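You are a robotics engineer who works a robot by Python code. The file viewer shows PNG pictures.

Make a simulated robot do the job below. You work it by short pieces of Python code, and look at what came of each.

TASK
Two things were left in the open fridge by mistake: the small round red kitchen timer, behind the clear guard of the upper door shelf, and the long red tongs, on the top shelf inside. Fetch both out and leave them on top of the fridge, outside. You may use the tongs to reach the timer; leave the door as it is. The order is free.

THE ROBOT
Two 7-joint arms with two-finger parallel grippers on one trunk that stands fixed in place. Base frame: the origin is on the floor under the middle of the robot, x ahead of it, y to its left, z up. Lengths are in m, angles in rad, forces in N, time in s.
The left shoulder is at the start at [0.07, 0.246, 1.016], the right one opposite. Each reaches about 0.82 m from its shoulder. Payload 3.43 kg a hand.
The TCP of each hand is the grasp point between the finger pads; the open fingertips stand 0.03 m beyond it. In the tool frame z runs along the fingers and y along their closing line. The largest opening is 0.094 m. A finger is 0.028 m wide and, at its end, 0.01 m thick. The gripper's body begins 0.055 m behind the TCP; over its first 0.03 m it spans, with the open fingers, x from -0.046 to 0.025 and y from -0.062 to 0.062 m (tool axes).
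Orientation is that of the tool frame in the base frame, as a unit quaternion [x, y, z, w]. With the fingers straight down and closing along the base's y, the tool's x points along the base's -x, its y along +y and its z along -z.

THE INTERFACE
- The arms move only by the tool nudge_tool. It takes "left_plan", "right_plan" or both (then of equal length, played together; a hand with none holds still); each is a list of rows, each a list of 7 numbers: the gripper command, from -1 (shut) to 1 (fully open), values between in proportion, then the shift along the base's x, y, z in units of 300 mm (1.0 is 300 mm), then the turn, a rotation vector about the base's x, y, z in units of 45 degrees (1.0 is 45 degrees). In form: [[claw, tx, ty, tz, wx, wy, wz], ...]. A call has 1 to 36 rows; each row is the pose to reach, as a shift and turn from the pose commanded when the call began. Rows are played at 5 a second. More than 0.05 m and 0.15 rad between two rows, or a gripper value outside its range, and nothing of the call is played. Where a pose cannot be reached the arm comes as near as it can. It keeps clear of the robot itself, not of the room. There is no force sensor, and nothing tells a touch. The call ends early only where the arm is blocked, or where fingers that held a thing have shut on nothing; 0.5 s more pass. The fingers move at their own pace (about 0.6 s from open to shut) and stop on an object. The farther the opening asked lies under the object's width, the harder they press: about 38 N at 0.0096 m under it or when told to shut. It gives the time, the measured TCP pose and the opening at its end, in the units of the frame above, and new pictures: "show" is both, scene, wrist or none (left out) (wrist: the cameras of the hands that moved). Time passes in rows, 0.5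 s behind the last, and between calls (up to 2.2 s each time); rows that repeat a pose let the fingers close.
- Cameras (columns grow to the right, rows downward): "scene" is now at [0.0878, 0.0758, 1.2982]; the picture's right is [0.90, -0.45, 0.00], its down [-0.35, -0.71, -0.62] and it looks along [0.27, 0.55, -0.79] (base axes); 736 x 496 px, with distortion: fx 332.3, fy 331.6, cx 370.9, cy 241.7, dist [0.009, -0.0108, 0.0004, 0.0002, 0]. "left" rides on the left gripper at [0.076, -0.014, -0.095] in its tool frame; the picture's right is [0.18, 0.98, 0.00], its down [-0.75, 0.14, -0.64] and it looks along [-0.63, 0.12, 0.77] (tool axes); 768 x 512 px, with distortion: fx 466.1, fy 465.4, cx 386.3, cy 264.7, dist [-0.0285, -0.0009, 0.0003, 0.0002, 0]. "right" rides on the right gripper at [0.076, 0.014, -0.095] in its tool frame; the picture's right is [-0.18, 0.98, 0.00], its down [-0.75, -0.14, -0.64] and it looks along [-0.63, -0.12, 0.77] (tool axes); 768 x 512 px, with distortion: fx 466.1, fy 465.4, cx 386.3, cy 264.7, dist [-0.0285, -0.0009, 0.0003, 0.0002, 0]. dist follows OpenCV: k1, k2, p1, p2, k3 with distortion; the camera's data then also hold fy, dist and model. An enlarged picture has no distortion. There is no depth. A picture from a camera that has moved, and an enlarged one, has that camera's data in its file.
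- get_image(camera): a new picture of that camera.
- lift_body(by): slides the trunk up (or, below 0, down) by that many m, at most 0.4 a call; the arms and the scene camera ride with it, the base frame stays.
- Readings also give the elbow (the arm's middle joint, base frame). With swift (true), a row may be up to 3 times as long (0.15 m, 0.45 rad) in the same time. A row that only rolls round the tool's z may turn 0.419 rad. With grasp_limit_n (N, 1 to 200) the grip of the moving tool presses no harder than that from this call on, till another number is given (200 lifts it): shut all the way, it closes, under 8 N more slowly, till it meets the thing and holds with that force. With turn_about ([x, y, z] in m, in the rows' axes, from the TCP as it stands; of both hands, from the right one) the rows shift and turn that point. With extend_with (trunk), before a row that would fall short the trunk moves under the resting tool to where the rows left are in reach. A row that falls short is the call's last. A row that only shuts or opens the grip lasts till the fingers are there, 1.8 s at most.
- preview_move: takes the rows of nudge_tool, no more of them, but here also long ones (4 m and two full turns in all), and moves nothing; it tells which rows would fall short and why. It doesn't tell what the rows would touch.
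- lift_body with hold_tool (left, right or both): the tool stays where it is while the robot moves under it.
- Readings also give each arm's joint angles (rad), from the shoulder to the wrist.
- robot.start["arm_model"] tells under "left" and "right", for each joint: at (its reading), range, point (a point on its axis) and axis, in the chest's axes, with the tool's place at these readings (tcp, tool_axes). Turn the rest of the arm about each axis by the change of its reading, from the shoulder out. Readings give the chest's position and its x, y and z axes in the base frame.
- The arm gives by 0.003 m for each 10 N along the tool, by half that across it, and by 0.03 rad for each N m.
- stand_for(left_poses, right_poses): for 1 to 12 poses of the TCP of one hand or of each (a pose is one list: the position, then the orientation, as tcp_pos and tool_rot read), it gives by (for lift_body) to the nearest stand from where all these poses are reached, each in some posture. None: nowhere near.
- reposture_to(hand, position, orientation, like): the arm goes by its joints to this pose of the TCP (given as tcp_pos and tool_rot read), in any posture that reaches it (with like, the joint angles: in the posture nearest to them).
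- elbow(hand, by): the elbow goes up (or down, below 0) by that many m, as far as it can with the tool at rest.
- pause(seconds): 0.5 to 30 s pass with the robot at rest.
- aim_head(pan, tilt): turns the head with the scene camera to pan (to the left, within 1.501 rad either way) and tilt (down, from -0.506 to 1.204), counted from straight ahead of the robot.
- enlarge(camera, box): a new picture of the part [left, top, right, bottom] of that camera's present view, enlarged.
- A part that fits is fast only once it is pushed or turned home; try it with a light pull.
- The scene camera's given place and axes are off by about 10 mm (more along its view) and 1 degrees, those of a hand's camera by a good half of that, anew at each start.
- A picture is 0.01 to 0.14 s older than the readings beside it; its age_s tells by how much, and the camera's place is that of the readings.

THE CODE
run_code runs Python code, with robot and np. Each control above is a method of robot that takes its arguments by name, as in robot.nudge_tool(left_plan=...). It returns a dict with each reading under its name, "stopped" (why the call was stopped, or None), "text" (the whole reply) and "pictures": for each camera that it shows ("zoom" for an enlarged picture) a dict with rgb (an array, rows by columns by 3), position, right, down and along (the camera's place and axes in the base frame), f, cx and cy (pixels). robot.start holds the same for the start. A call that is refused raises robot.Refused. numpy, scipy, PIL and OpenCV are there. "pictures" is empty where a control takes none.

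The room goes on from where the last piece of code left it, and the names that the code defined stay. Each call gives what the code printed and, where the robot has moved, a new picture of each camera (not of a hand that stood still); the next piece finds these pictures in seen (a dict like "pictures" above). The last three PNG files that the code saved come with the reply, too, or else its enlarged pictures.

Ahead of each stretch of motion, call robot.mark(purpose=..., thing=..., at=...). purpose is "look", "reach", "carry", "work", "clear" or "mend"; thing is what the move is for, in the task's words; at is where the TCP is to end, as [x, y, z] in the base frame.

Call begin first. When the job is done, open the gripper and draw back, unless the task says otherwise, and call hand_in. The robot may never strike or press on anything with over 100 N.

Request:
begin()

```text
The code runs in /workdir/runs/start0.
clock: 0.0
left_tcp_pos: [0.3986, 0.4318, 1.1401]
left_tool_rot: [0.0, 1.0, 0.0, -0.001]
left_gripper_width: 0.094
left_joint angles: [2.96, -0.178, -0.75, 1.541, 0.881, -1.932, -0.101]
left_elbow: [0.1425, 0.2134, 1.2948]
right_tcp_pos: [0.4791, 0.097, 1.1002]
right_tool_rot: [0.0, 1.0, 0.001, 0.0]
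right_gripper_width: 0.0941
right_joint angles: [2.307, -0.211, 1.272, 0.778, 1.585, 2.246, -2.976]
right_elbow: [0.2794, -0.1594, 1.1948]
trunk travel left (down, up): [-0.596, 0.244]
chest position: [-0.0001, 0.0014, 1.0154]
chest axes: [[1.0, 0.0, -0.0001], [0.0, 1.0, -0.0002], [0.0001, 0.0002, 1.0]]
head pan, tilt: [1.108, 0.908]
at 0 s; pictures: scene, right, left
```

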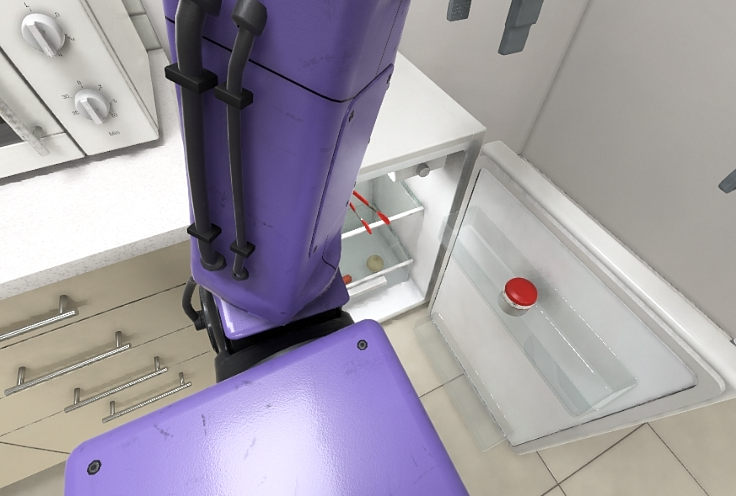

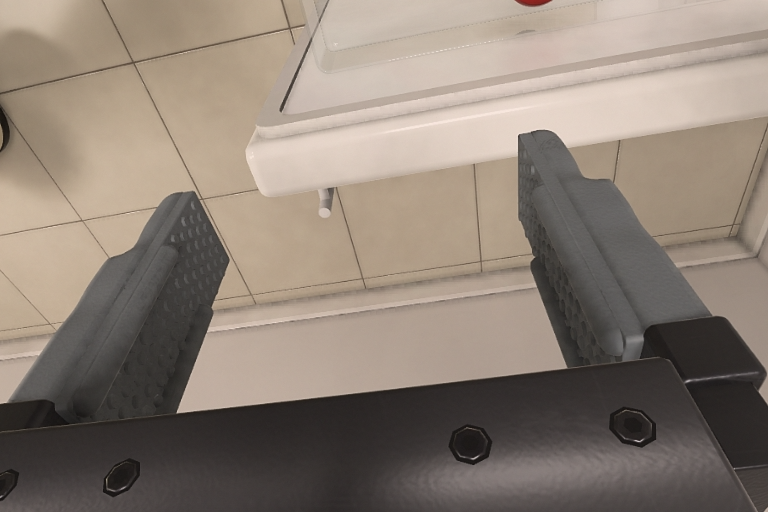

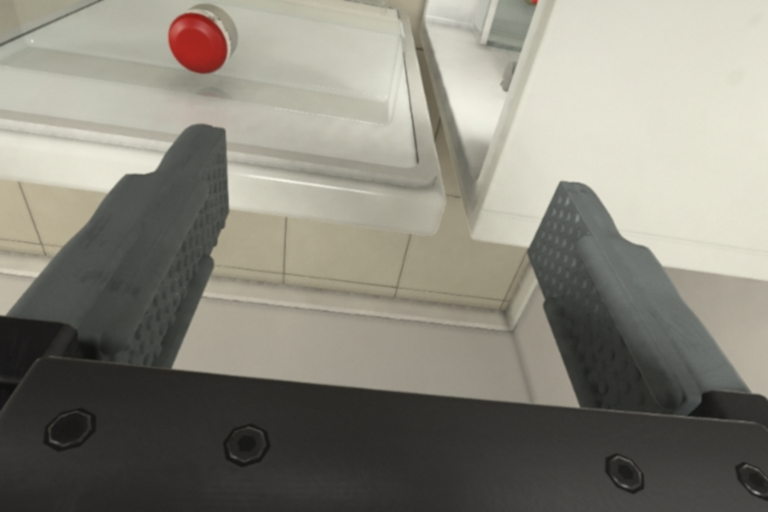

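```python
import json
s=robot.start
for k,v in s.items():
    if k not in('pictures','text'): print(k,v)
for c,p in s['pictures'].items():
    print(c,{k:v for k,v in p.items() if k!='rgb'})
a=robot.enlarge(camera='scene',box=[320,130,500,330])
b=robot.enlarge(camera='scene',box=[420,190,660,430])
c=robot.enlarge(camera='left',box=[100,0,420,200])
```

```text
stopped None
clock 0.0
left_tcp_pos [0.3986, 0.4318, 1.1401]
left_tool_rot [0.0, 1.0, 0.0, -0.001]
left_gripper_width 0.094
left_joint angles [2.96, -0.178, -0.75, 1.541, 0.881, -1.932, -0.101]
left_elbow [0.1425, 0.2134, 1.2948]
right_tcp_pos [0.4791, 0.097, 1.1002]
right_tool_rot [0.0, 1.0, 0.001, 0.0]
right_gripper_width 0.0941
right_joint angles [2.307, -0.211, 1.272, 0.778, 1.585, 2.246, -2.976]
right_elbow [0.2794, -0.1594, 1.1948]
trunk travel left (down, up) [-0.596, 0.244]
chest position [-0.0001, 0.0014, 1.0154]
chest axes [[1.0, 0.0, -0.0001], [0.0, 1.0, -0.0002], [0.0001, 0.0002, 1.0]]
head pan, tilt [1.108, 0.908]
arm_model {'left': {'at': [2.96008, -0.17872, -0.74979, 1.5406, 0.88069, -1.93278, -0.10123], 'range': [[-1.15192, 2.96706], [-0.40143, 2.56563], [-2.56563, 2.56563], [0.03491, 2.51327], [-2.86234, 2.86234], [-2.86234, 2.86234], [-3.00197, 3.00197]], 'point': [[0.0699, 0.1769, 0.0001], [0.0699, 0.2461, 0.0001], [0.0853, 0.2307, 0.0842], [0.1433, 0.2145, 0.28], [0.2278, 0.2798, 0.3104], [0.3976, 0.431, 0.3142], [0.3977, 0.4311, 0.2592]], 'axis': [[0.0, -1.0, -0.0002], [-0.9836, 0.0, 0.1804], [-0.1775, 0.1779, -0.9679], [-0.6468, 0.7202, 0.251], [-0.7467, -0.6649, -0.0164], [0.0867, -0.8618, 0.4998], [-0.0008, -0.0005, 1.0]], 'slides': [False, False, False, False, False, False, False], 'tcp': [0.3978, 0.4311, 0.1242], 'tool_axes': [[-1.0, 0.0005, -0.0008], [0.0005, 1.0, 0.0005], [0.0008, 0.0005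, -1.0]]}, 'right': {'at': [2.3082, -0.21171, 1.27165, 0.77824, 1.58493, 2.24606, -2.97561], 'range': [[-1.15192, 2.96706], [-0.40143, 2.56563], [-2.56563, 2.56563], [0.03491, 2.51327], [-2.86234, 2.86234], [-2.86234, 2.86234], [-3.00197, 3.00197]], 'point': [[0.0699, -0.1772, 0.0], [0.0699, -0.2464, 0.0], [0.1327, -0.2282, 0.0571], [0.2809, -0.1579, 0.1799], [0.3538, -0.0871, 0.2247], [0.4789, 0.0961, 0.2748], [0.479, 0.0962, 0.2198]], 'axis': [[0.0, -1.0, -0.0002], [0.6724, 0.0001, -0.7402], [0.7237, 0.21, 0.6574], [-0.6884, 0.288, 0.6657], [0.5502, 0.8055, 0.2204], [-0.1425, 0.8548, -0.4989], [0.001, 0.0016, -1.0]], 'slides': [False, False, False, False, False, False, False], 'tcp': [0.4791, 0.0964, 0.0848], 'tool_axes': [[-1.0, 0.0, -0.001], [0.0, 1.0, 0.0016], [0.001, 0.0016, -1.0]]}}
scene {'position': array([0.0878, 0.0758, 1.2982]), 'right': array([ 0.8952, -0.4456,  0.    ]), 'down': array([-0.3512, -0.7054, -0.6157]), 'along': array([ 0.2743,  0.5512, -0.788 ]), 'f': 332.3, 'cx': 370.9, 'cy': 241.7, 'fy': 331.6, 'dist': array([ 0.009 , -0.0108,  0.0004,  0.0002,  0.    ]), 'model': 'radial', 'age_s': 0.028}
right {'position': array([0.4042, 0.1125, 1.1948]), 'right': array([ 0.1846,  0.9828, -0.    ]), 'down': array([ 0.7544, -0.1417,  0.641 ]), 'along': array([ 0.63  , -0.1183, -0.7676]), 'f': 466.1, 'cx': 386.3, 'cy': 264.7, 'fy': 465.4, 'dist': array([-0.0285, -0.0009,  0.0003,  0.0002,  0.    ]), 'model': 'radial', 'age_s': 0.037}
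left {'position': array([0.3218, 0.4163, 1.2354]), 'right': array([-1.832e-01,  9.831e-01, -5.000e-04]), 'down': array([0.7541, 0.1408, 0.6414]), 'along': array([ 0.6307,  0.1171, -0.7671]), 'f': 466.1, 'cx': 386.3, 'cy': 264.7, 'fy': 465.4, 'dist': array([-0.0285, -0.0009,  0.0003,  0.0002,  0.    ]), 'model': 'radial', 'age_s': 0.02}
at 0 s; pictures: 002_zoom.png, 003_zoom.png, 004_zoom.png
```

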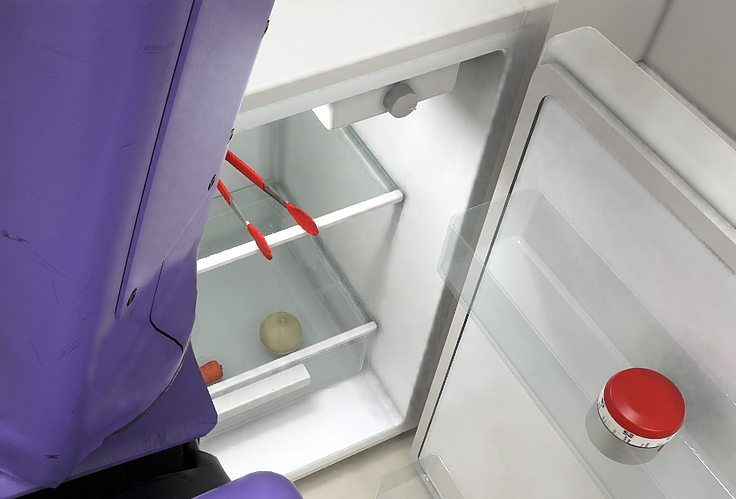

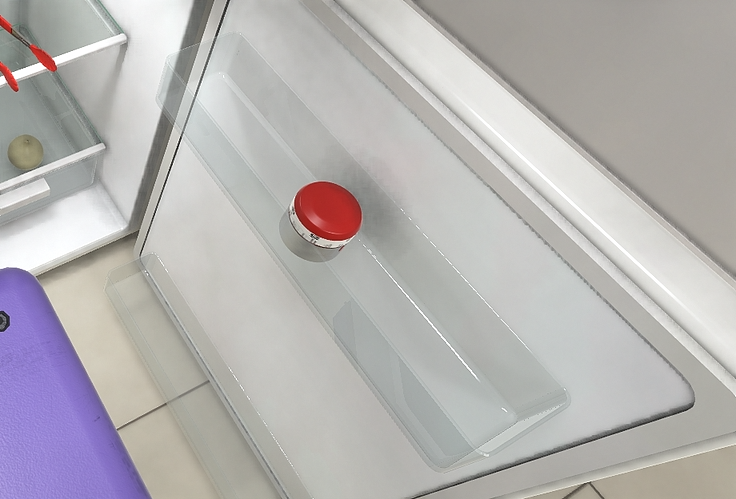

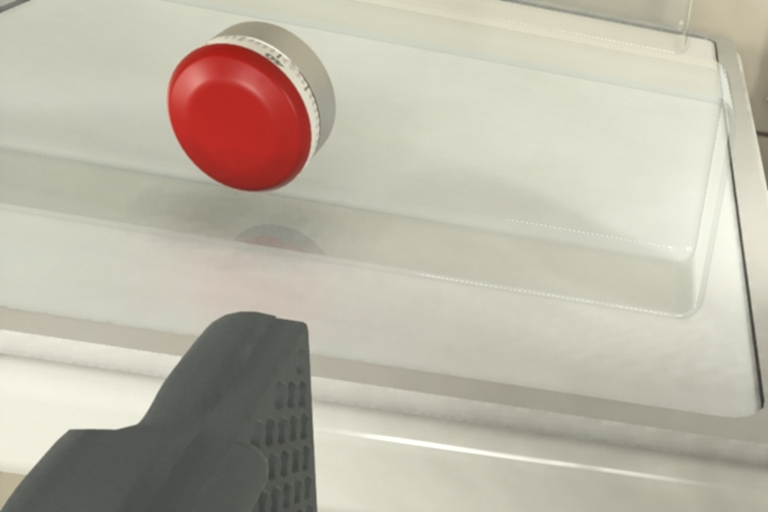

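```python
import cv2
from PIL import Image, ImageDraw
from scipy.spatial.transform import Rotation as Rot
np.set_printoptions(precision=4,suppress=True,linewidth=150)
def KD(p):
    K=np.array([[p['f'],0,p['cx']],[0,p.get('fy',p['f']),p['cy']],[0,0,1.]])
    D=np.array(p.get('dist',np.zeros(5)),float)
    return K,D
def ray(p,u,v):
    K,D=KD(p)
    x,y=cv2.undistortPoints(np.array([[[u,v]]],float),K,D)[0,0]
    d=x*np.array(p['right'])+y*np.array(p['down'])+np.array(p['along'])
    return np.array(p['position'],float),d/np.linalg.norm(d)
def proj(p,X):
    X=np.atleast_2d(np.array(X,float))-p['position']
    Xc=np.stack([X@p['right'],X@p['down'],X@p['along']],1)
    K,D=KD(p)
    return cv2.projectPoints(Xc,np.zeros(3),np.zeros(3),K,D)[0][:,0]
def tri(*obs):
    A=np.zeros((3,3));b=np.zeros(3);rs=[]
    for p,u,v in obs:
        o,d=ray(p,u,v);M=np.eye(3)-np.outer(d,d);A+=M;b+=M@o;rs.append((o,M))
    X=np.linalg.solve(A,b)
    return X,np.array([np.linalg.norm(M@(X-o)) for o,M in rs])
def onz(p,u,v,z):
    o,d=ray(p,u,v);return o+d*(z-o[2])/d[2]
def onplane(p,u,v,n,c):
    o,d=ray(p,u,v);n=np.array(n,float);return o+d*(c-o@n)/(d@n)
S0=s['pictures']['scene'];L0=s['pictures']['left'];R0=s['pictures']['right']
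Za=a['pictures']['zoom'];Zb=b['pictures']['zoom'];Zc=c['pictures']['zoom']
print({k:v for k,v in Za.items() if k!='rgb'},Za['rgb'].shape)
print('timer top',tri((Zb,329,207),(Zc,234,121)))
def save(p,name,box=None,k=3):
    im=Image.fromarray(p['rgb'])
    if box: im=im.crop(box)
    im=im.resize((im.width*k,im.height*k),Image.LANCZOS);im.save(name)
Zd=robot.enlarge(camera='left',box=[350,0,650,260])['pictures']['zoom']
Ze=robot.enlarge(camera='right',box=[220,0,580,240])['pictures']['zoom']
Zf=robot.enlarge(camera='scene',box=[380,90,560,210])['pictures']['zoom']
```

```text
{'position': array([0.0878, 0.0758, 1.2982]), 'right': array([ 0.8952, -0.4456,  0.    ]), 'down': array([-0.3512, -0.7054, -0.6157]), 'along': array([ 0.2743,  0.5512, -0.788 ]), 'f': 828.0, 'cx': 270.6, 'cy': 278.8, 'age_s': 0.028} (499, 736, 3)
timer top (array([0.4931, 0.2409, 0.7224]), array([0.0071, 0.0071]))
at 0 s; pictures: 005_zoom.png, 006_zoom.png, 007_zoom.png
```

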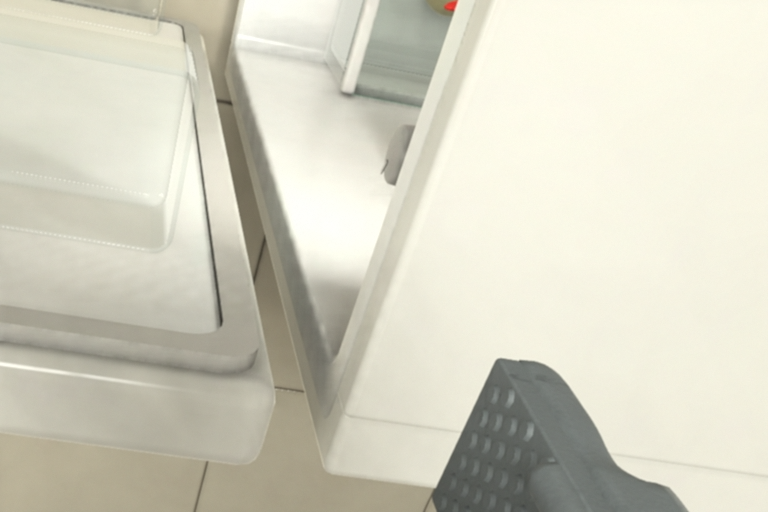

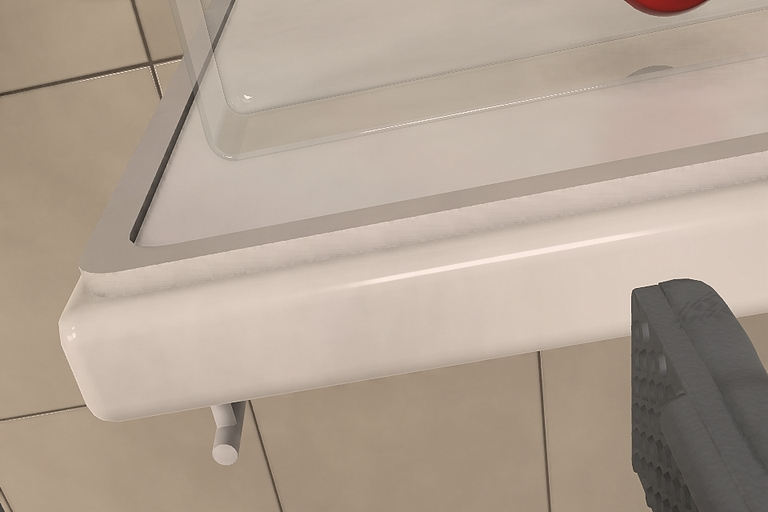

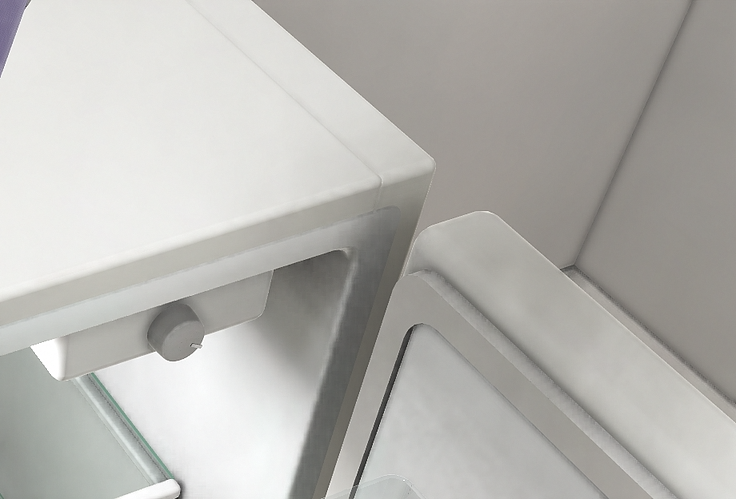

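```python
print('fridge top corner',tri((Zf,433,161),(Zd,329,470)))
print('seam',tri((Zf,381,180),(Zd,346,414)))
print('inner corner top',tri((Zf,352,251),(Zd,335,360)))
print('knob',tri((Zf,195,346),(Zd,384,168)))
print('top shelf front right end',tri((Za,401,194),(Zd,348,92)))
print('gasket inner corner hinge side',tri((Zf,414,326),(Zd,219,329)))
print('gasket inner corner free side',tri((Zb,693,404),(Ze,133,243)))
print('door top out corner hinge',tri((Zf,487,212),(Zd,250,463)))
print('shelf top back hinge',tri((Zb,240,32),(Zc,690,315)))
print('shelf top back free',tri((Zb,569,395),(Ze,224,158)))
print('shelf bottom back hinge',tri((Zb,223,75),(Zc,688,254)))
print('shelf bottom back free',tri((Zb,516,418),(Ze,238,112)))
print('tongs tip',tri((Za,315,232),(Zd,447,7)))
```

```text
fridge top corner (array([0.5806, 0.5402, 0.88  ]), array([0.0141, 0.0141]))
seam (array([0.5448, 0.5372, 0.8822]), array([0.0133, 0.0133]))
inner corner top (array([0.5386, 0.5367, 0.8412]), array([0.0124, 0.0124]))
knob (array([0.4499, 0.5396, 0.8086]), array([0.0089, 0.0089]))
top shelf front right end (array([0.446 , 0.5346, 0.7067]), array([0.0124, 0.0124]))
gasket inner corner hinge side (array([0.5366, 0.4774, 0.8334]), array([0.0123, 0.0123]))
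gasket inner corner free side (array([ 0.534 , -0.0041,  0.8261]), array([0.0053, 0.0053]))
door top out corner hinge (array([0.5932, 0.5047, 0.8661]), array([0.0136, 0.0136]))
shelf top back hinge (array([0.5358, 0.4491, 0.7487]), array([0.0112, 0.0112]))
shelf top back free (array([0.5309, 0.0265, 0.7487]), array([0.0036, 0.0036]))
shelf bottom back hinge (array([0.5324, 0.4477, 0.6799]), array([0.0106, 0.0106]))
shelf bottom back free (array([0.53  , 0.027 , 0.6804]), array([0.0032, 0.0032]))
tongs tip (array([0.4058, 0.6126, 0.5897]), array([0.0051, 0.0051]))
at 0 s; pictures: none, as the robot has not moved
```

```python
Zg=robot.enlarge(camera='scene',box=[430,0,560,88])['pictures']['zoom']
Zh=robot.enlarge(camera='scene',box=[606,140,736,228])['pictures']['zoom']
Zi=robot.enlarge(camera='scene',box=[400,270,736,496])['pictures']['zoom']
for sy in(-1,1):
    for sx in (-1,1):
        X=np.array([0.3986+sx*0.008,0.4318+sy*0.047,1.1401-0.03])
        print(sy,sx,proj(Zg,X),proj(L0,X))
for sy in(-1,1):
    for sx in (-1,1):
        X=np.array([0.4791+sx*0.008,0.097+sy*0.047,1.1002-0.03])
        print(sy,sx,proj(Zh,X),proj(R0,X))
```

```text
-1 -1 [[290.7107 394.0614]] [[237.7349 152.4704]]
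-1 1 [[350.0429 378.6553]] [[238.5113 198.4442]]
1 -1 [[ 46.6918 231.3324]] [[540.9854 202.5486]]
1 1 [[101.6484 219.2299]] [[522.5243 242.1683]]
-1 -1 [[1112.4079  735.0851]] [[229.4007 199.1338]]
-1 1 [[1169.7725  694.8761]] [[248.2337 239.3864]]
1 -1 [[485.6884 330.3934]] [[536.1561 147.7382]]
1 1 [[542.3746 301.9948]] [[535.3692 194.6066]]
at 0 s; pictures: 008_zoom.png, 009_zoom.png, 010_zoom.png
```

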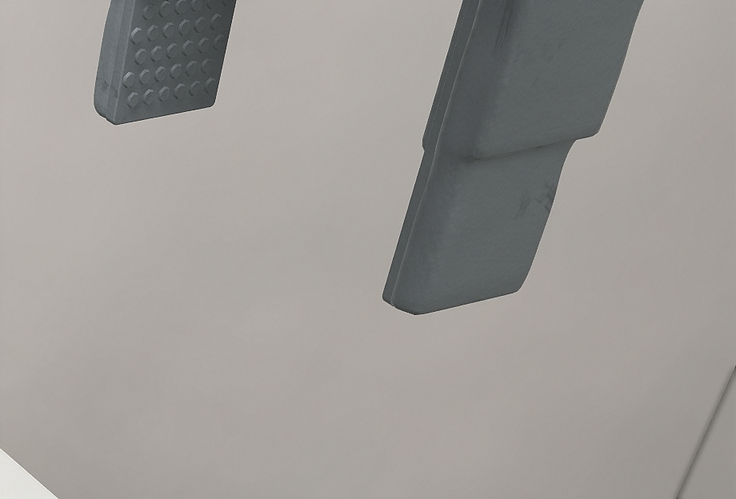

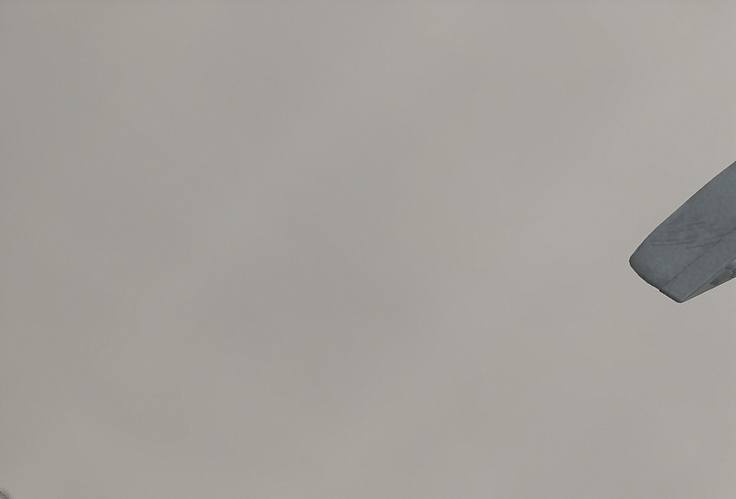

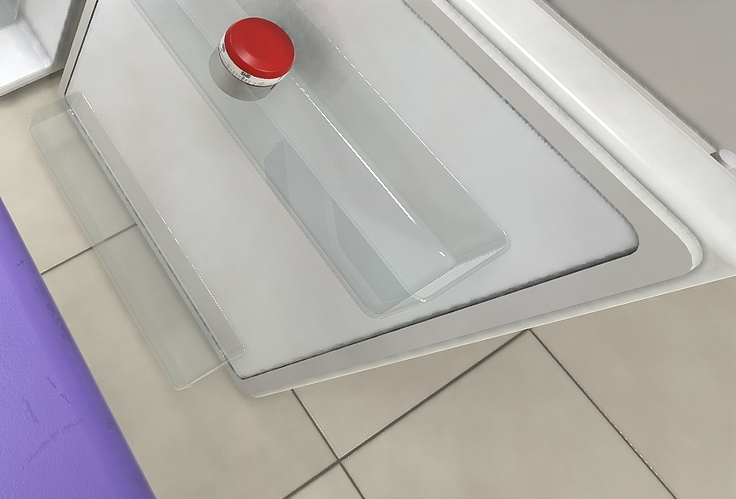

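```python
print({k:v for k,v in Zg.items() if k!='rgb'})
print({k:v for k,v in Zh.items() if k!='rgb'})
Zj=robot.enlarge(camera='left',box=[150,90,600,390])['pictures']['zoom']
Zk=robot.enlarge(camera='right',box=[150,90,600,390])['pictures']['zoom']
Zl=robot.enlarge(camera='right',box=[0,0,390,260])['pictures']['zoom']
for sy in(-1,1):
    for sx in (-1,1):
        X=np.array([0.3986+sx*0.014,0.4318+sy*0.047,1.1401-0.03])
        print(sy,sx,proj(Zg,X),proj(S0,X),proj(Zj,X))
for sy in(-1,1):
    for sx in (-1,1):
        X=np.array([0.4791+sx*0.014,0.097+sy*0.047,1.1002-0.03])
        print(sy,sx,proj(Zh,X),proj(S0,X),proj(Zk,X))
```

```text
{'position': array([0.0878, 0.0758, 1.2982]), 'right': array([ 0.8952, -0.4456,  0.    ]), 'down': array([-0.3512, -0.7054, -0.6157]), 'along': array([ 0.2743,  0.5512, -0.788 ]), 'f': 1872.3, 'cx': -331.1, 'cy': 1366.1, 'age_s': 0.028}
{'position': array([0.0878, 0.0758, 1.2982]), 'right': array([ 0.8952, -0.4456,  0.    ]), 'down': array([-0.3512, -0.7054, -0.6157]), 'along': array([ 0.2743,  0.5512, -0.788 ]), 'f': 1840.3, 'cx': -1299.5, 'cy': 572.1, 'age_s': 0.028}
-1 -1 [[268.1254 399.9259]] [[477.4428  70.3635]] [[151.3956  75.8205]]
-1 1 [[371.9631 372.9635]] [[495.909   65.5817]] [[154.2418 212.8428]]
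1 -1 [[ 25.8079 235.9315]] [[434.3643  41.2975]] [[678.0683 165.6066]]
1 1 [[121.9864 214.7511]] [[451.4625  37.5435]] [[622.844  283.3771]]
-1 -1 [[1090.4134  750.5018]] [[795.9954 273.5822]] [[124.9398 159.2923]]
-1 1 [[1190.8149  680.1266]] [[812.0373 261.0337]] [[181.3652 279.0176]]
1 -1 [[464.0311 341.2433]] [[689.1666 200.2568]] [[657.9354  67.1339]]
1 1 [[563.2414 291.541 ]] [[706.6008 191.394 ]] [[655.0424 206.8496]]
at 0 s; pictures: 011_zoom.png, 012_zoom.png, 013_zoom.png
```

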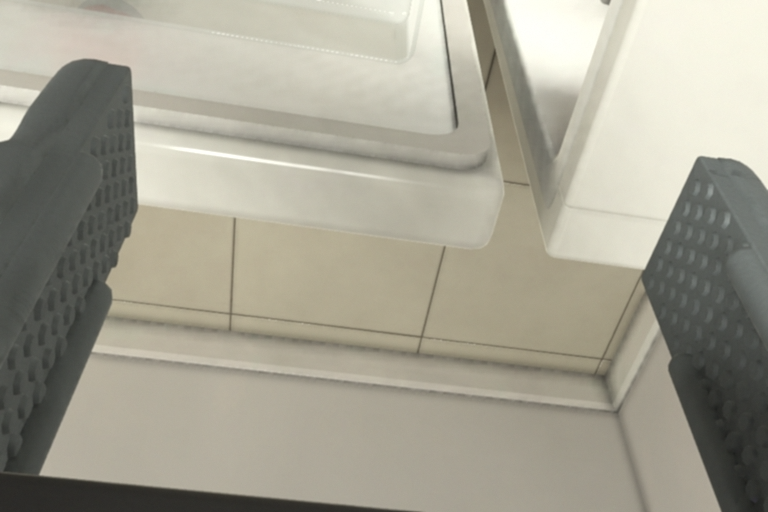

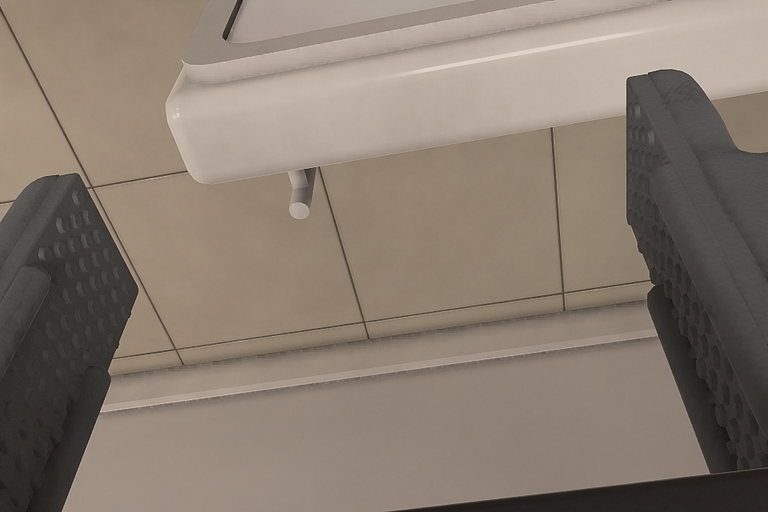

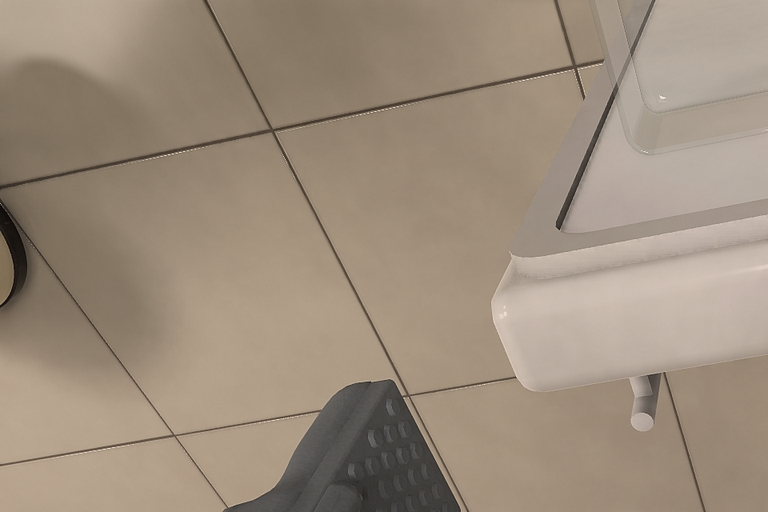

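```python
tiles=[('right',Zl,273,131),('right',Zl,575,68),('right',Zl,408,396),('right',Zl,174,435),('right',Zk,176,350),('right',Zk,364,322),('right',Zk,563,293),
('left',Zj,231,314),('left',Zj,421,337),('left',Zj,602,359),('scene',Zi,339,461),('scene',Zi,528,329)]
for c,p,u,v in tiles: print(c,onz(p,u,v,0))
```

```text
right [ 0.6277 -0.566   0.    ]
right [ 0.6285 -0.1612  0.    ]
right [ 1.0312 -0.5681  0.    ]
right [ 1.0302 -0.9741  0.    ]
right [ 1.435  -0.5667  0.    ]
right [ 1.4311 -0.1623  0.    ]
right [1.4289 0.2397 0.    ]
left [1.4451 0.2587 0.    ]
left [1.4362 0.6611 0.    ]
left [1.4276 1.064  0.    ]
scene [ 0.6355 -0.1496  0.    ]
scene [ 1.0408 -0.158   0.    ]
at 0 s; pictures: none, as the robot has not moved
```

```python
from scipy.optimize import least_squares
CAL={'scene':np.zeros(6),'left':np.zeros(6),'right':np.zeros(6)}
def fix(p,c,cal=None):
    e=(cal or CAL)[c]
    M=np.stack([p['right'],p['down'],p['along']],1)
    U,_,Vt=np.linalg.svd(M);M=U@Vt
    q=dict(p);q['position']=np.array(p['position'])+M@e[:3]
    M2=M@Rot.from_rotvec(e[3:]).as_matrix()
    q['right'],q['down'],q['along']=M2[:,0],M2[:,1],M2[:,2]
    return q
tidx=[(0,-1),(0,0),(1,-1),(1,-2),(2,-1),(2,0),(2,1),(2,1),(2,2),(2,3),(0,0),(1,0)]
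PL0=np.array(s['left_tcp_pos']);PR0=np.array(s['right_tcp_pos'])
RL0=Rot.from_quat(s['left_tool_rot']);RR0=Rot.from_quat(s['right_tool_rot'])
# cam,pic,u,v,tcp,rot,tool sx,sy
fing=[('left',Zj,130,66,PL0,RL0,1,-1),('left',Zj,137,210,PL0,RL0,-1,-1),('left',Zj,697,156,PL0,RL0,1,1),('left',Zj,642,276,PL0,RL0,-1,1),
('right',Zk,78,173,PR0,RR0,1,-1),('right',Zk,138,289,PR0,RR0,-1,-1),('right',Zk,627,78,PR0,RR0,1,1),('right',Zk,627,220,PR0,RR0,-1,1),
('scene',Zg,114,125,PL0,RL0,1,1),('scene',Zg,214,106,PL0,RL0,-1,1),('scene',Zg,383,298,PL0,RL0,1,-1),('scene',Zh,681,303,PR0,RR0,1,1)]
feats={
'fridge corner':[('scene',Zf,433,161),('left',Zd,329,470)],
'seam':[('scene',Zf,381,180),('left',Zd,346,414)],
'inner corner':[('scene',Zf,352,251),('left',Zd,335,360)],
'knob':[('scene',Zf,195,346),('left',Zd,384,168)],
'gasket hinge':[('scene',Zf,414,326),('left',Zd,219,329)],
'gasket free':[('scene',Zb,693,404),('right',Ze,133,243)],
'shelf tb hinge':[('scene',Zb,240,32),('left',Zc,690,315)],
'shelf tb free':[('scene',Zb,569,395),('right',Ze,224,158)],
'shelf bb hinge':[('scene',Zb,223,75),('left',Zc,688,254)],
'shelf bb free':[('scene',Zb,516,418),('right',Ze,238,112)],
'timer':[('scene',Zb,329,207),('left',Zc,236,120)],
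'handle':[('scene',Zi,729,158),('right',Ze,225,454)],
'top shelf end':[('scene',Za,401,194),('left',Zd,348,92)],
}
def ba():
    names=list(feats)
    X0=[tri(*[(p,u,v) for c,p,u,v in feats[n]])[0] for n in names]
    x0=np.concatenate([np.zeros(18),[0.63,-0.16,0.403,0,0.0135,0.03,0.047],np.ravel(X0)])
    def res(x,verbose=False):
        cal={'scene':x[:6],'left':x[6:12],'right':x[12:18]}
        ox,oy,pit,yaw,w,tz,hy=x[18:25];r=[]
        r+=list(x[:3]/[.01,.01,.02])+list(x[3:6]/.0175)
        for o in(6,12): r+=list(x[o:o+3]/[.006,.006,.01])+list(x[o+3:o+6]/.01)
        r+=[(w-.0135)/.001,(tz-.03)/.002,(hy-.047)/.001]
        def e(c,p,u,v,X,sg,n):
            d=(proj(fix(p,c,cal),X)[0]-[u,v])
            if verbose: print(n,c,d.round(1))
            return list(d/sg)
        for (c,p,u,v),(i,j) in zip(tiles,tidx):
            X=[ox+pit*(i*np.cos(yaw)-j*np.sin(yaw)),oy+pit*(i*np.sin(yaw)+j*np.cos(yaw)),0]
            r+=e(c,p,u,v,X,1.5,'tile')
        for c,p,u,v,P,R,sx,sy in fing:
            r+=e(c,p,u,v,P+R.apply([sx*w,sy*hy,tz]),4 if c=='scene' else 2.5,'fing')
        for k,n in enumerate(names):
            for c,p,u,v in feats[n]: r+=e(c,p,u,v,x[25+3*k:28+3*k],2.5,n)
        return np.array(r)
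    o=least_squares(res,x0,loss='soft_l1',f_scale=2,x_scale=0.01)
    x=o.x;res(x,True)
    CAL.update({'scene':x[:6],'left':x[6:12],'right':x[12:18]})
    print(CAL,x[18:25])
    F={n:x[25+3*k:28+3*k] for k,n in enumerate(names)}
    for n in F: print(n,F[n])
    return F
F=ba()
```

```text
tile right [ 0.1 -0.5]
tile right [ 0.3 -0.6]
tile right [ 0.7 -0.3]
tile right [0.6 0.6]
tile right [-0.6 -0.2]
tile right [-0.4  0.5]
tile right [-0.5  0.7]
tile left [-0.  -0.6]
tile left [ 0.6 -0.1]
tile left [-0.1  0.1]
tile scene [0.4 0.4]
tile scene [ 0.5 -0.4]
fing left [ 0.1 -0.1]
fing left [ 0.3 -1.1]
fing left [ 1.  -0.5]
fing left [-1.4  1.8]
fing right [-0.4  0.3]
fing right [0.6 1.9]
fing right [-0.   0.9]
fing right [ 0.1 -3.8]
fing scene [1.3 0.1]
fing scene [0.6 0. ]
fing scene [-0.6 -0.8]
fing scene [-0.3  1. ]
fridge corner scene [-0.1  0. ]
fridge corner left [-0.1  0.1]
seam scene [-0.2  0. ]
seam left [-0.1  0.1]
inner corner scene [ 0.2 -0. ]
inner corner left [ 0.2 -0.2]
knob scene [1.9 0.2]
knob left [ 1.2 -0.9]
gasket hinge scene [-0.4  0. ]
gasket hinge left [-0.3  0.3]
gasket free scene [0.1 0.1]
gasket free right [ 0.1 -0.1]
shelf tb hinge scene [-0.5  0. ]
shelf tb hinge left [-0.1  0.2]
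shelf tb free scene [0.2 0.2]
shelf tb free right [ 0.2 -0.1]
shelf bb hinge scene [-0.9  0. ]
shelf bb hinge left [-0.3  0.3]
shelf bb free scene [-0.7 -0.8]
shelf bb free right [-0.8  0.3]
timer scene [ 0.4 -0.1]
timer left [ 0.1 -0.2]
handle scene [-0.4 -0.3]
handle right [-0.4  0.2]
top shelf end scene [-6.5 -0.5]
top shelf end left [-1.8  1.4]
{'scene': array([-0.0065,  0.0037,  0.0231, -0.0132, -0.0075, -0.019 ]), 'left': array([-0.0004,  0.0007,  0.0079,  0.002 ,  0.0001,  0.0142]), 'right': array([ 0.0052, -0.0021,  0.0027,  0.0001,  0.0101,  0.0032])} [ 0.631  -0.1419  0.4009  0.0003  0.0136  0.0293  0.0476]
fridge corner [0.5885 0.5559 0.8511]
seam [0.5539 0.5544 0.8504]
inner corner [0.5475 0.5539 0.8074]
knob [0.4574 0.5589 0.7685]
gasket hinge [0.5405 0.4888 0.8071]
gasket free [0.5414 0.0049 0.8023]
shelf tb hinge [0.5384 0.4592 0.7226]
shelf tb free [0.5393 0.0357 0.7197]
shelf bb hinge [0.5353 0.4582 0.6511]
shelf bb free [0.5381 0.0364 0.6501]
timer [0.4895 0.2479 0.7096]
handle [0.639  0.0179 0.8157]
top shelf end [0.4504 0.5547 0.6629]
at 0 s; pictures: none, as the robot has not moved
```

```python
def zoom(c,box): return fix(robot.enlarge(camera=c,box=[int(v) for v in box])['pictures']['zoom'],c)
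fZa,fZb,fZi,fZf=[fix(p,'scene') for p in(Za,Zb,Zi,Zf)]
fL0=fix(L0,'left');fS0=fix(S0,'scene');fR0=fix(R0,'right')
print('guard top front',onz(fZb,156,95,.721),onz(fZb,487,455,.721),'bottom',onz(fZb,443,470,.648))
print('tongs tip',tri((fZa,315,232),(fix(Zd,'left'),447,7)))
for z in(.55,.58,.6): print(z,onz(fZa,401,194,z),onz(fZa,200,264,z),onz(fZa,315,232,z),onz(fZa,269,257,z),onz(fZa,227,155,z),onz(fZa,220,185,z))
print('lower shelf',tri((fZa,374,326),(fix(Zd,'left'),348,92)))
print('door top',onz(fZf,487,212,.851),onz(fZf,416,235,.845),onz(fix(Ze,'right'),100,420,.85),onz(fix(Ze,'right'),70,335,.85))
T1=zoom('scene',[458,255,581,338])
T2=zoom('left',[130,0,280,100])
T3=zoom('scene',[325,160,448,243])
def circ(c,r,n=60): t=np.linspace(0,2*np.pi,n);return np.array(c)+np.stack([r*np.cos(t),r*np.sin(t),0*t],1)
def draw(p,polys,name,col=(0,255,0)):
    im=Image.fromarray(p['rgb']);d=ImageDraw.Draw(im)
    for P in polys: d.line([tuple(q) for q in proj(p,P)],fill=col,width=1)
    im.save(name)
pl=[circ([.4895,.248,z],.031) for z in(.654,.703)]
draw(T1,pl,'t1.png');draw(T2,pl,'t2.png');draw(T3,[],'t3.png')
```

```text
guard top front [0.4076 0.4238 0.721 ] [0.4468 0.0326 0.721 ] bottom [0.4521 0.0326 0.648 ]
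tongs tip (array([0.4125, 0.6394, 0.5312]), array([0.0018, 0.0018]))
0.55 [0.5237 0.6362 0.55  ] [0.2649 0.6394 0.55  ] [0.403  0.6267 0.55  ] [0.3391 0.6157 0.55  ] [0.3612 0.7851 0.55  ] [0.3331 0.7416 0.55  ]
0.58 [0.5057 0.6136 0.58  ] [0.2576 0.6167 0.58  ] [0.3899 0.6045 0.58  ] [0.3287 0.594  0.58  ] [0.3499 0.7564 0.58  ] [0.3229 0.7147 0.58  ]
0.6 [0.4937 0.5986 0.6   ] [0.2527 0.6015 0.6   ] [0.3813 0.5897 0.6   ] [0.3218 0.5795 0.6   ] [0.3424 0.7373 0.6   ] [0.3162 0.6967 0.6   ]
lower shelf (array([0.5454, 0.6661, 0.2133]), array([0.0011, 0.0011]))
door top [0.5865 0.508  0.851 ] [0.5481 0.5138 0.845 ] [ 0.5923 -0.0181  0.85  ] [ 0.5545 -0.0164  0.85  ]
at 0 s; pictures: t1.png, t2.png, t3.png
```

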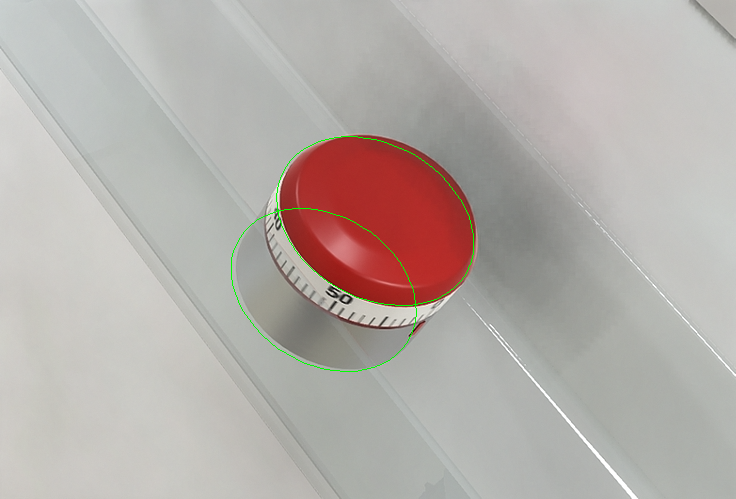

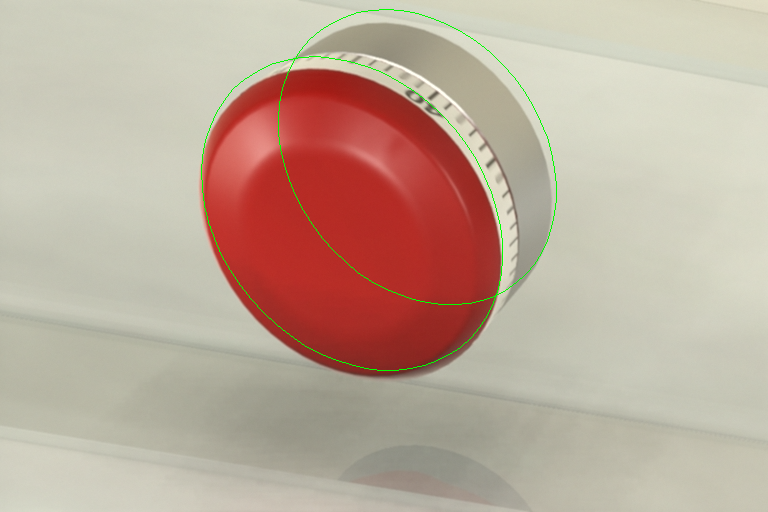

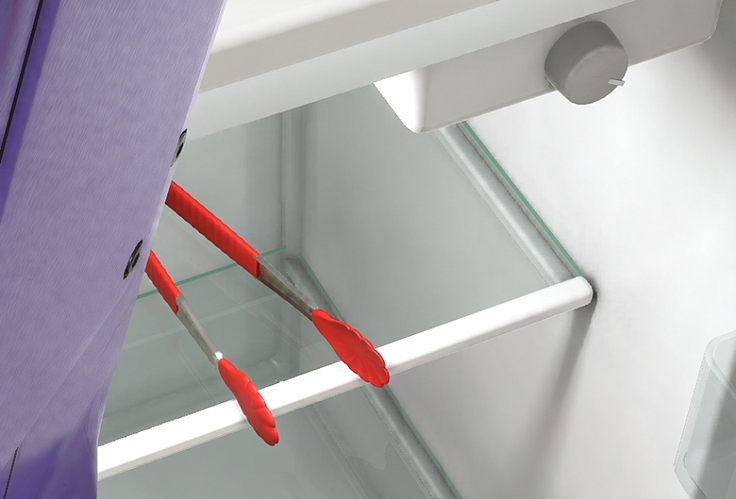

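```python
del feats['top shelf end']
feats['lower shelf end']=[('scene',Za,374,326),('left',Zd,348,92)]
import io,contextlib
with contextlib.redirect_stdout(io.StringIO()): F=ba()
print(CAL);print(F)
fZa,fZb,fZi,fZf=[fix(p,'scene') for p in(Za,Zb,Zi,Zf)]
fL0=fix(L0,'left');fS0=fix(S0,'scene');fR0=fix(R0,'right')
print('guard',onz(T1,0,50,.648),onz(T1,345,499,.648),onplane(T1,75,0,[1,0,0],.447),onplane(T1,480,499,[1,0,0],.447))
print('counter',[onz(fS0,0,285,z) for z in(.85,.9)],[onz(fS0,185,229,z) for z in(.85,.9)])
AM=s['arm_model']
def fk(q,h='left',chest=None):
    m=AM[h];T=np.eye(4);pts=[];axs=[]
    ch=np.array(s['chest position'] if chest is None else chest)
    for i in range(7):
        p=np.array(m['point'][i]);a=np.array(m['axis'][i]);a=a/np.linalg.norm(a)
        pts.append(T[:3,:3]@p+T[:3,3]+ch);axs.append(T[:3,:3]@a)
        R=Rot.from_rotvec(a*(q[i]-m['at'][i])).as_matrix()
        Ti=np.eye(4);Ti[:3,:3]=R;Ti[:3,3]=p-R@p;T=T@Ti
    P=T[:3,:3]@np.array(m['tcp'])+T[:3,3]+ch
    R=T[:3,:3]@np.array(m['tool_axes']).T
    return P,R,np.array(pts),np.array(axs)
def ik(P,R,q0,h='left',chest=None,it=100):
    q=np.array(q0,float);rg=np.array(AM[h]['range']);Rm=R.as_matrix()
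    for _ in range(it):
        p,r,pts,ax=fk(q,h,chest)
        e=np.concatenate([P-p,0.3*Rot.from_matrix(Rm@r.T).as_rotvec()])
        if np.linalg.norm(e)<2e-4:break
        J=np.vstack([np.cross(ax,p-pts).T,0.3*ax.T])
        for k in range(2):
            dq=J.T@np.linalg.solve(J@J.T+1e-4*np.eye(6),e)
            bad=((q<=rg[:,0])&(dq<0))|((q>=rg[:,1])&(dq>0))
            if not bad.any():break
            J[:,bad]=0
        dq*=min(1,0.25/(np.abs(dq).max()+1e-9))
        q=np.clip(q+dq,rg[:,0],rg[:,1])
    return q,np.linalg.norm(e)
def frame(z,y):
    z=np.array(z,float);z/=np.linalg.norm(z);y=np.array(y,float);y-=z*(y@z);y/=np.linalg.norm(y)
    return Rot.from_matrix(np.stack([np.cross(y,z),y,z],1))
def row(g,P,R,P0,R0): return [float(g)]+list(map(float,(np.array(P)-P0)/.3))+list(map(float,(R*R0.inv()).as_rotvec()/(np.pi/4)))
t=np.radians(18);RG=frame([np.sin(t),0,-np.cos(t)],[0,1,0]);PG=np.array([.487,.248,.70])
pv=robot.preview_move(left_plan=[row(1,PG+[-.04,0,.15],RG,PL0,RL0),row(1,PG,RG,PL0,RL0)])
print(pv)
```

```text
{'scene': array([-0.0066,  0.0037,  0.0234, -0.013 , -0.0069, -0.0191]), 'left': array([-0.0005,  0.0007,  0.0075,  0.0019,  0.0006,  0.0148]), 'right': array([ 0.0052, -0.0021,  0.0023, -0.0002,  0.0103,  0.0028])}
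{'fridge corner': array([0.5889, 0.5562, 0.8509]), 'seam': array([0.5542, 0.5547, 0.8502]), 'inner corner': array([0.5478, 0.5542, 0.8072]), 'knob': array([0.4575, 0.5592, 0.7684]), 'gasket hinge': array([0.5407, 0.489 , 0.8071]), 'gasket free': array([0.5413, 0.005 , 0.8026]), 'shelf tb hinge': array([0.5384, 0.4595, 0.7225]), 'shelf tb free': array([0.5393, 0.0358, 0.72  ]), 'shelf bb hinge': array([0.5353, 0.4585, 0.651 ]), 'shelf bb free': array([0.538 , 0.0365, 0.6505]), 'timer': array([0.4894, 0.2481, 0.7096]), 'handle': array([0.6391, 0.0179, 0.8158]), 'lower shelf end': array([0.5461, 0.6666, 0.2126])}
guard [0.4479 0.3805 0.648 ] [0.4497 0.1862 0.648 ] [0.447  0.3574 0.7115] [0.447  0.1591 0.7147]
counter [array([-0.2988,  0.5406,  0.85  ]), array([-0.2537,  0.4878,  0.9   ])] [array([-0.0387,  0.5362,  0.85  ]), array([-0.024 ,  0.4839,  0.9   ])]
{'stopped': None, 'text': "left hand would fall short: row 1, 2 (row 1: the arm would meet the robot's body; short by 0.263 m and 0.244 rad; another posture of the arm reaches the last pose; with extend_with the robot looks for a place from which the rows are in reach)", 'left hand would fall short': "row 1, 2 (row 1: the arm would meet the robot's body; short by 0.263 m and 0.244 rad; another posture of the arm reaches the last pose; with extend_with the robot looks for a place from which the rows are in reach)", 'pictures': {}}
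at 0 s; pictures: scene
```

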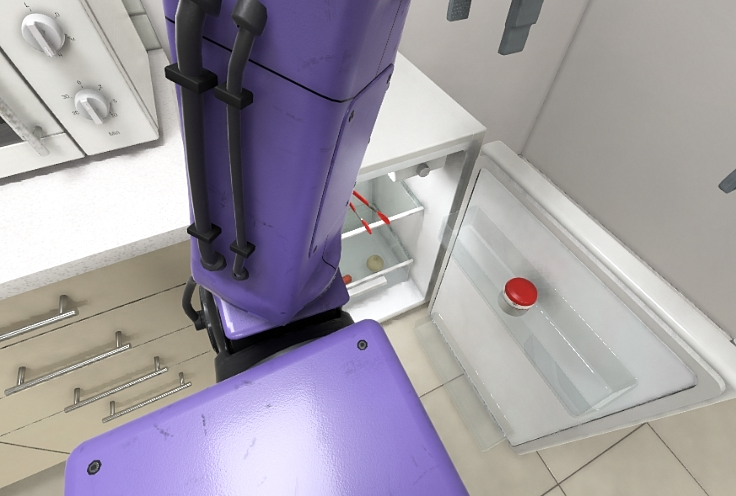

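```python
from scipy.spatial.transform import Slerp
def sl(Ra,Rb,t): return Rot.from_rotvec((Rb*Ra.inv()).as_rotvec()*t)*Ra
def sim(way,q0,h='left',chest=None,n=12,pr=True):
    q=np.array(q0);P,R,_,_=fk(q,h,chest);R=Rot.from_matrix(R)
    for P1,R1 in way:
        for t in np.linspace(0,1,n+1)[1:]:
            q,e=ik(P+(np.array(P1)-P)*t,sl(R,R1,t),q,h,chest)
        P,R=np.array(P1),R1
        pts=fk(q,h,chest)[2]
        if pr: print(P,'q',q.round(2),'err %.4f'%e,'elb',pts[3].round(3),'wr',pts[5].round(3))
    return q
qL=s['left_joint angles']
for mid in ([.41,.40,.98],[.42,.36,.95],[.40,.43,.92]):
    way=[(np.array(mid),sl(RL0,RG,.6)),(PG+[-.04,0,.12],RG),(PG,RG)]
    sim(way,qL)
    print(robot.preview_move(left_plan=[row(1,P,R,PL0,RL0) for P,R in way])['text'])
```

```text
[0.41 0.4  0.98] q [ 2.94 -0.29 -0.65  2.07  0.87 -1.17 -0.57] err 0.0000 elb [0.15  0.182 1.288] wr [0.375 0.4   1.167]
[0.447 0.248 0.82 ] q [ 2.77 -0.34 -0.11  2.27  1.21 -0.44 -0.83] err 0.0000 elb [0.197 0.153 1.26 ] wr [0.388 0.248 1.001]
[0.487 0.248 0.7  ] q [ 2.32  0.06  0.03  2.02  1.22  0.06 -1.29] err 0.0000 elb [0.301 0.263 1.191] wr [0.428 0.248 0.881]
every row is in reach
[0.42 0.36 0.95] q [ 2.92 -0.36 -0.55  2.13  0.94 -1.08 -0.56] err 0.0000 elb [0.156 0.16  1.28 ] wr [0.385 0.36  1.137]
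[0.447 0.248 0.82 ] q [ 2.77 -0.36 -0.12  2.27  1.25 -0.46 -0.84] err 0.0000 elb [0.197 0.148 1.258] wr [0.388 0.248 1.001]
[0.487 0.248 0.7  ] q [ 2.32  0.07  0.03  2.02  1.29  0.07 -1.37] err 0.0000 elb [0.301 0.267 1.191] wr [0.428 0.248 0.881]
every row is in reach
[0.4  0.43 0.92] q [ 2.86 -0.16 -0.68  2.12  0.83 -0.95 -0.75] err 0.0000 elb [0.173 0.22  1.286] wr [0.365 0.43  1.107]
[0.447 0.248 0.82 ] q [ 2.77 -0.29 -0.1   2.27  1.11 -0.39 -0.78] err 0.0000 elb [0.197 0.167 1.265] wr [0.388 0.248 1.001]
[0.487 0.248 0.7  ] q [ 2.32  0.04  0.02  2.02  1.07  0.04 -1.11] err 0.0000 elb [0.301 0.257 1.191] wr [0.428 0.248 0.881]
every row is in reach
at 0 s; pictures: scene
```

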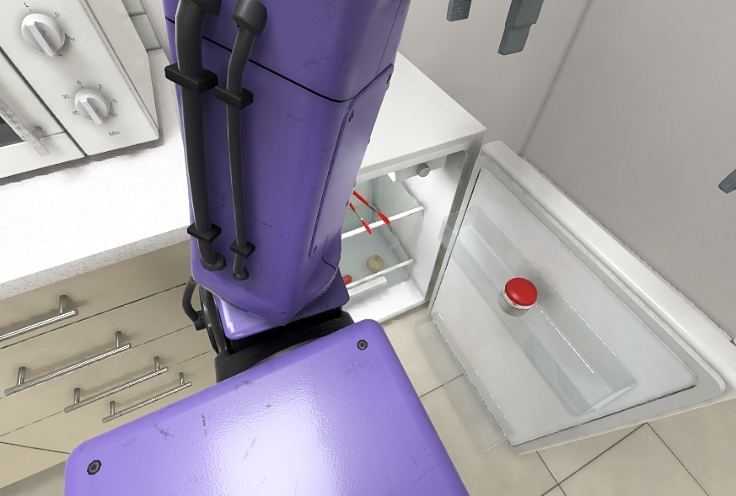

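```python
from scipy.interpolate import CubicSpline, PchipInterpolator
last=s
CMD={'P':PL0.copy(),'R':RL0,'g':1.0}
def path(way,step=.04,astep=.12,P0=None,R0=None,g0=None,minn=3):
    """way: list of (P,R,g); smooth curve, eased ends"""
    P0=CMD['P'] if P0 is None else P0;R0=CMD['R'] if R0 is None else R0;g0=CMD['g'] if g0 is None else g0
    W=[(P0,R0,g0)]+list(way)
    Y=np.array([list(P)+list((R*R0.inv()).as_rotvec())+[g] for P,R,g in W])
    d=np.array([max(np.linalg.norm(Y[i+1,:3]-Y[i,:3])/step,(W[i+1][1]*W[i][1].inv()).magnitude()/astep,1e-3) for i in range(len(way))])
    u=np.concatenate([[0],np.cumsum(d)]);f=PchipInterpolator(u,Y)
    uu=np.linspace(0,u[-1],600);Z=f(uu);Rs=Rot.from_rotvec(Z[:,3:6])
    c=np.concatenate([[0],np.cumsum(np.maximum(np.linalg.norm(np.diff(Z[:,:3],axis=0),axis=1)/step,(Rs[1:]*Rs[:-1].inv()).magnitude()/astep)+1e-9)])
    n=minn
    while True:
        k=np.arange(n);v=np.minimum(1,np.minimum((k+1)/3,(n-k-.3)/3.5))
        if v.sum()>=c[-1]:break
        n+=1
    Z=f(np.interp(np.cumsum(v)/v.sum()*c[-1],c,uu))
    return [(z[:3],Rot.from_rotvec(z[3:6])*R0,float(np.clip(z[6],-1,1))) for z in Z]
def rows(pp): return [row(g,P,R,CMD['P'],CMD['R']) for P,R,g in pp]
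def show(r):
    for k in('stopped','clock','left_tcp_pos','left_tool_rot','left_gripper_width','left_joint angles','left_elbow','right_tcp_pos','chest position'): print(k,r.get(k))
def go(pp,**kw):
    global last
    r=robot.nudge_tool(left_plan=rows(pp),**kw);last=r
    P,R,g=pp[-1];CMD.update(P=np.array(P),R=R,g=g)
    print(r['text'])
    print('err',np.array(r['left_tcp_pos'])-P,(Rot.from_quat(r['left_tool_rot'])*R.inv()).as_rotvec())
    return r
t=np.radians(15);RG=frame([np.sin(t),0,-np.cos(t)],[0,1,0]);PG=np.array([.4895,.248,.695])
PRE=PG-RG.apply([0,0,.095])
pp=path([(np.array([.415,.405,.97]),sl(RL0,RG,.5),1),(np.array([.447,.275,.845]),RG,1),(PRE,RG,1)])
print(len(pp));pv=robot.preview_move(left_plan=rows(pp))['text'];print(pv)
if pv.startswith('every'):
    robot.mark(purpose='reach',thing='kitchen timer',at=PG.tolist())
    go(pp)
```

```text
14
every row is in reach
clock: 3.4
left_tcp_pos: [0.4628, 0.2477, 0.7882]
left_tool_rot: [0.0, 0.991, 0.0, 0.131]
left_gripper_width: 0.094
left_joint angles: [2.63, -0.197, -0.082, 2.164, 0.866, -0.326, -0.602]
left_elbow: [0.2322, 0.1923, 1.2496]
right_tcp_pos: [0.4793, 0.0971, 1.1001]
right_tool_rot: [0.0, 1.0, 0.001, 0.0]
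right_gripper_width: 0.0941
right_joint angles: [2.309, -0.215, 1.271, 0.775, 1.585, 2.248, -2.979]
right_elbow: [0.2786, -0.1573, 1.1969]
left joints allow a turn about the tool's z of: [4.363, -0.524]
trunk travel left (down, up): [-0.596, 0.244]
chest position: [0.0, 0.0013, 1.0149]
chest axes: [[1.0, 0.0, -0.0002], [0.0, 1.0, -0.0001], [0.0002, 0.0001, 1.0]]
head pan, tilt: [1.108, 0.908]
err [-0.0021 -0.0003  0.0014] [ 0.     -0.0011  0.    ]
at 3 s; pictures: scene, left
```

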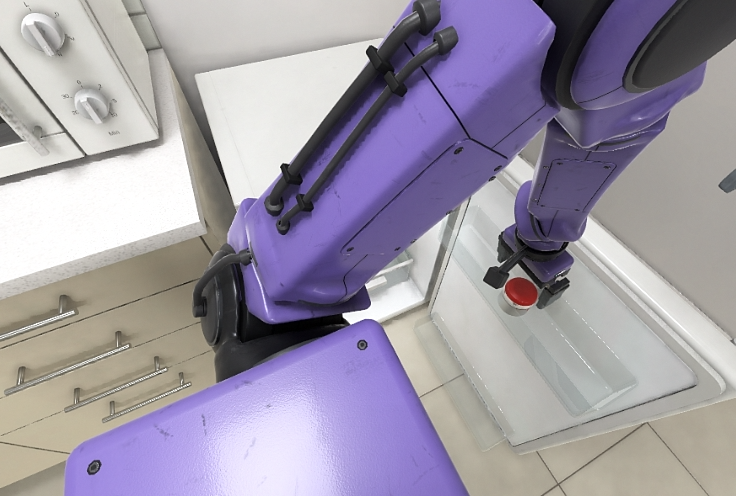

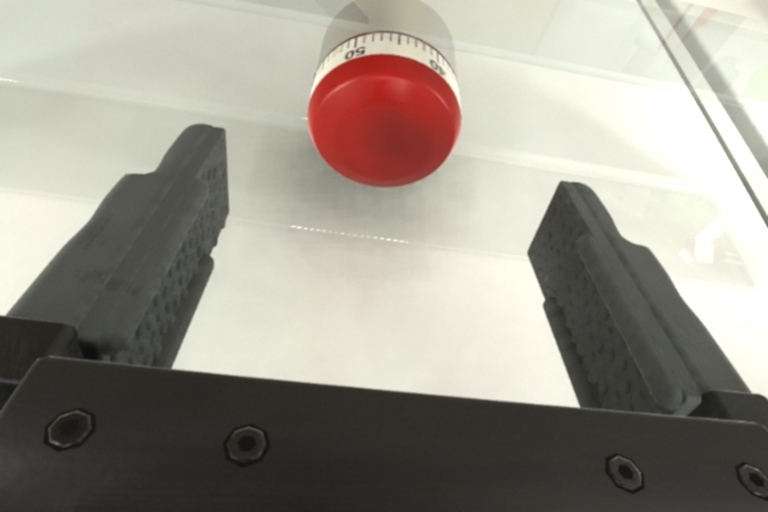

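```python
L1=fix(seen['left'],'left');S1=fix(seen['scene'],'scene')
pl=[circ([.4895,.248,z],r) for z,r in((.654,.029),(.68,.0315),(.692,.0315),(.702,.031))]
pl+=[np.linspace([.448,.1,z],[.448,.4,z],20) for z in(.713,.722)]+[np.linspace([.539,.1,z],[.539,.4,z],20) for z in(.651,.721)]
draw(L1,pl,'t1.png')
U1=zoom('scene',[460,205,620,325]);draw(U1,[],'t2.png')
print('fridge top',onz(S1,195,74,.851),onz(S1,236,208,.851),onz(S1,380,37,.851))
print('counter',onz(S1,198,224,.9),onz(S1,163,49,.9))
```

```text
fridge top [0.0493 1.0698 0.851 ] [0.0474 0.5467 0.851 ] [0.5875 1.0746 0.851 ]
counter [-0.0053  0.4852  0.9   ] [-0.0018  1.1259  0.9   ]
at 3 s; pictures: t1.png, t2.png
```

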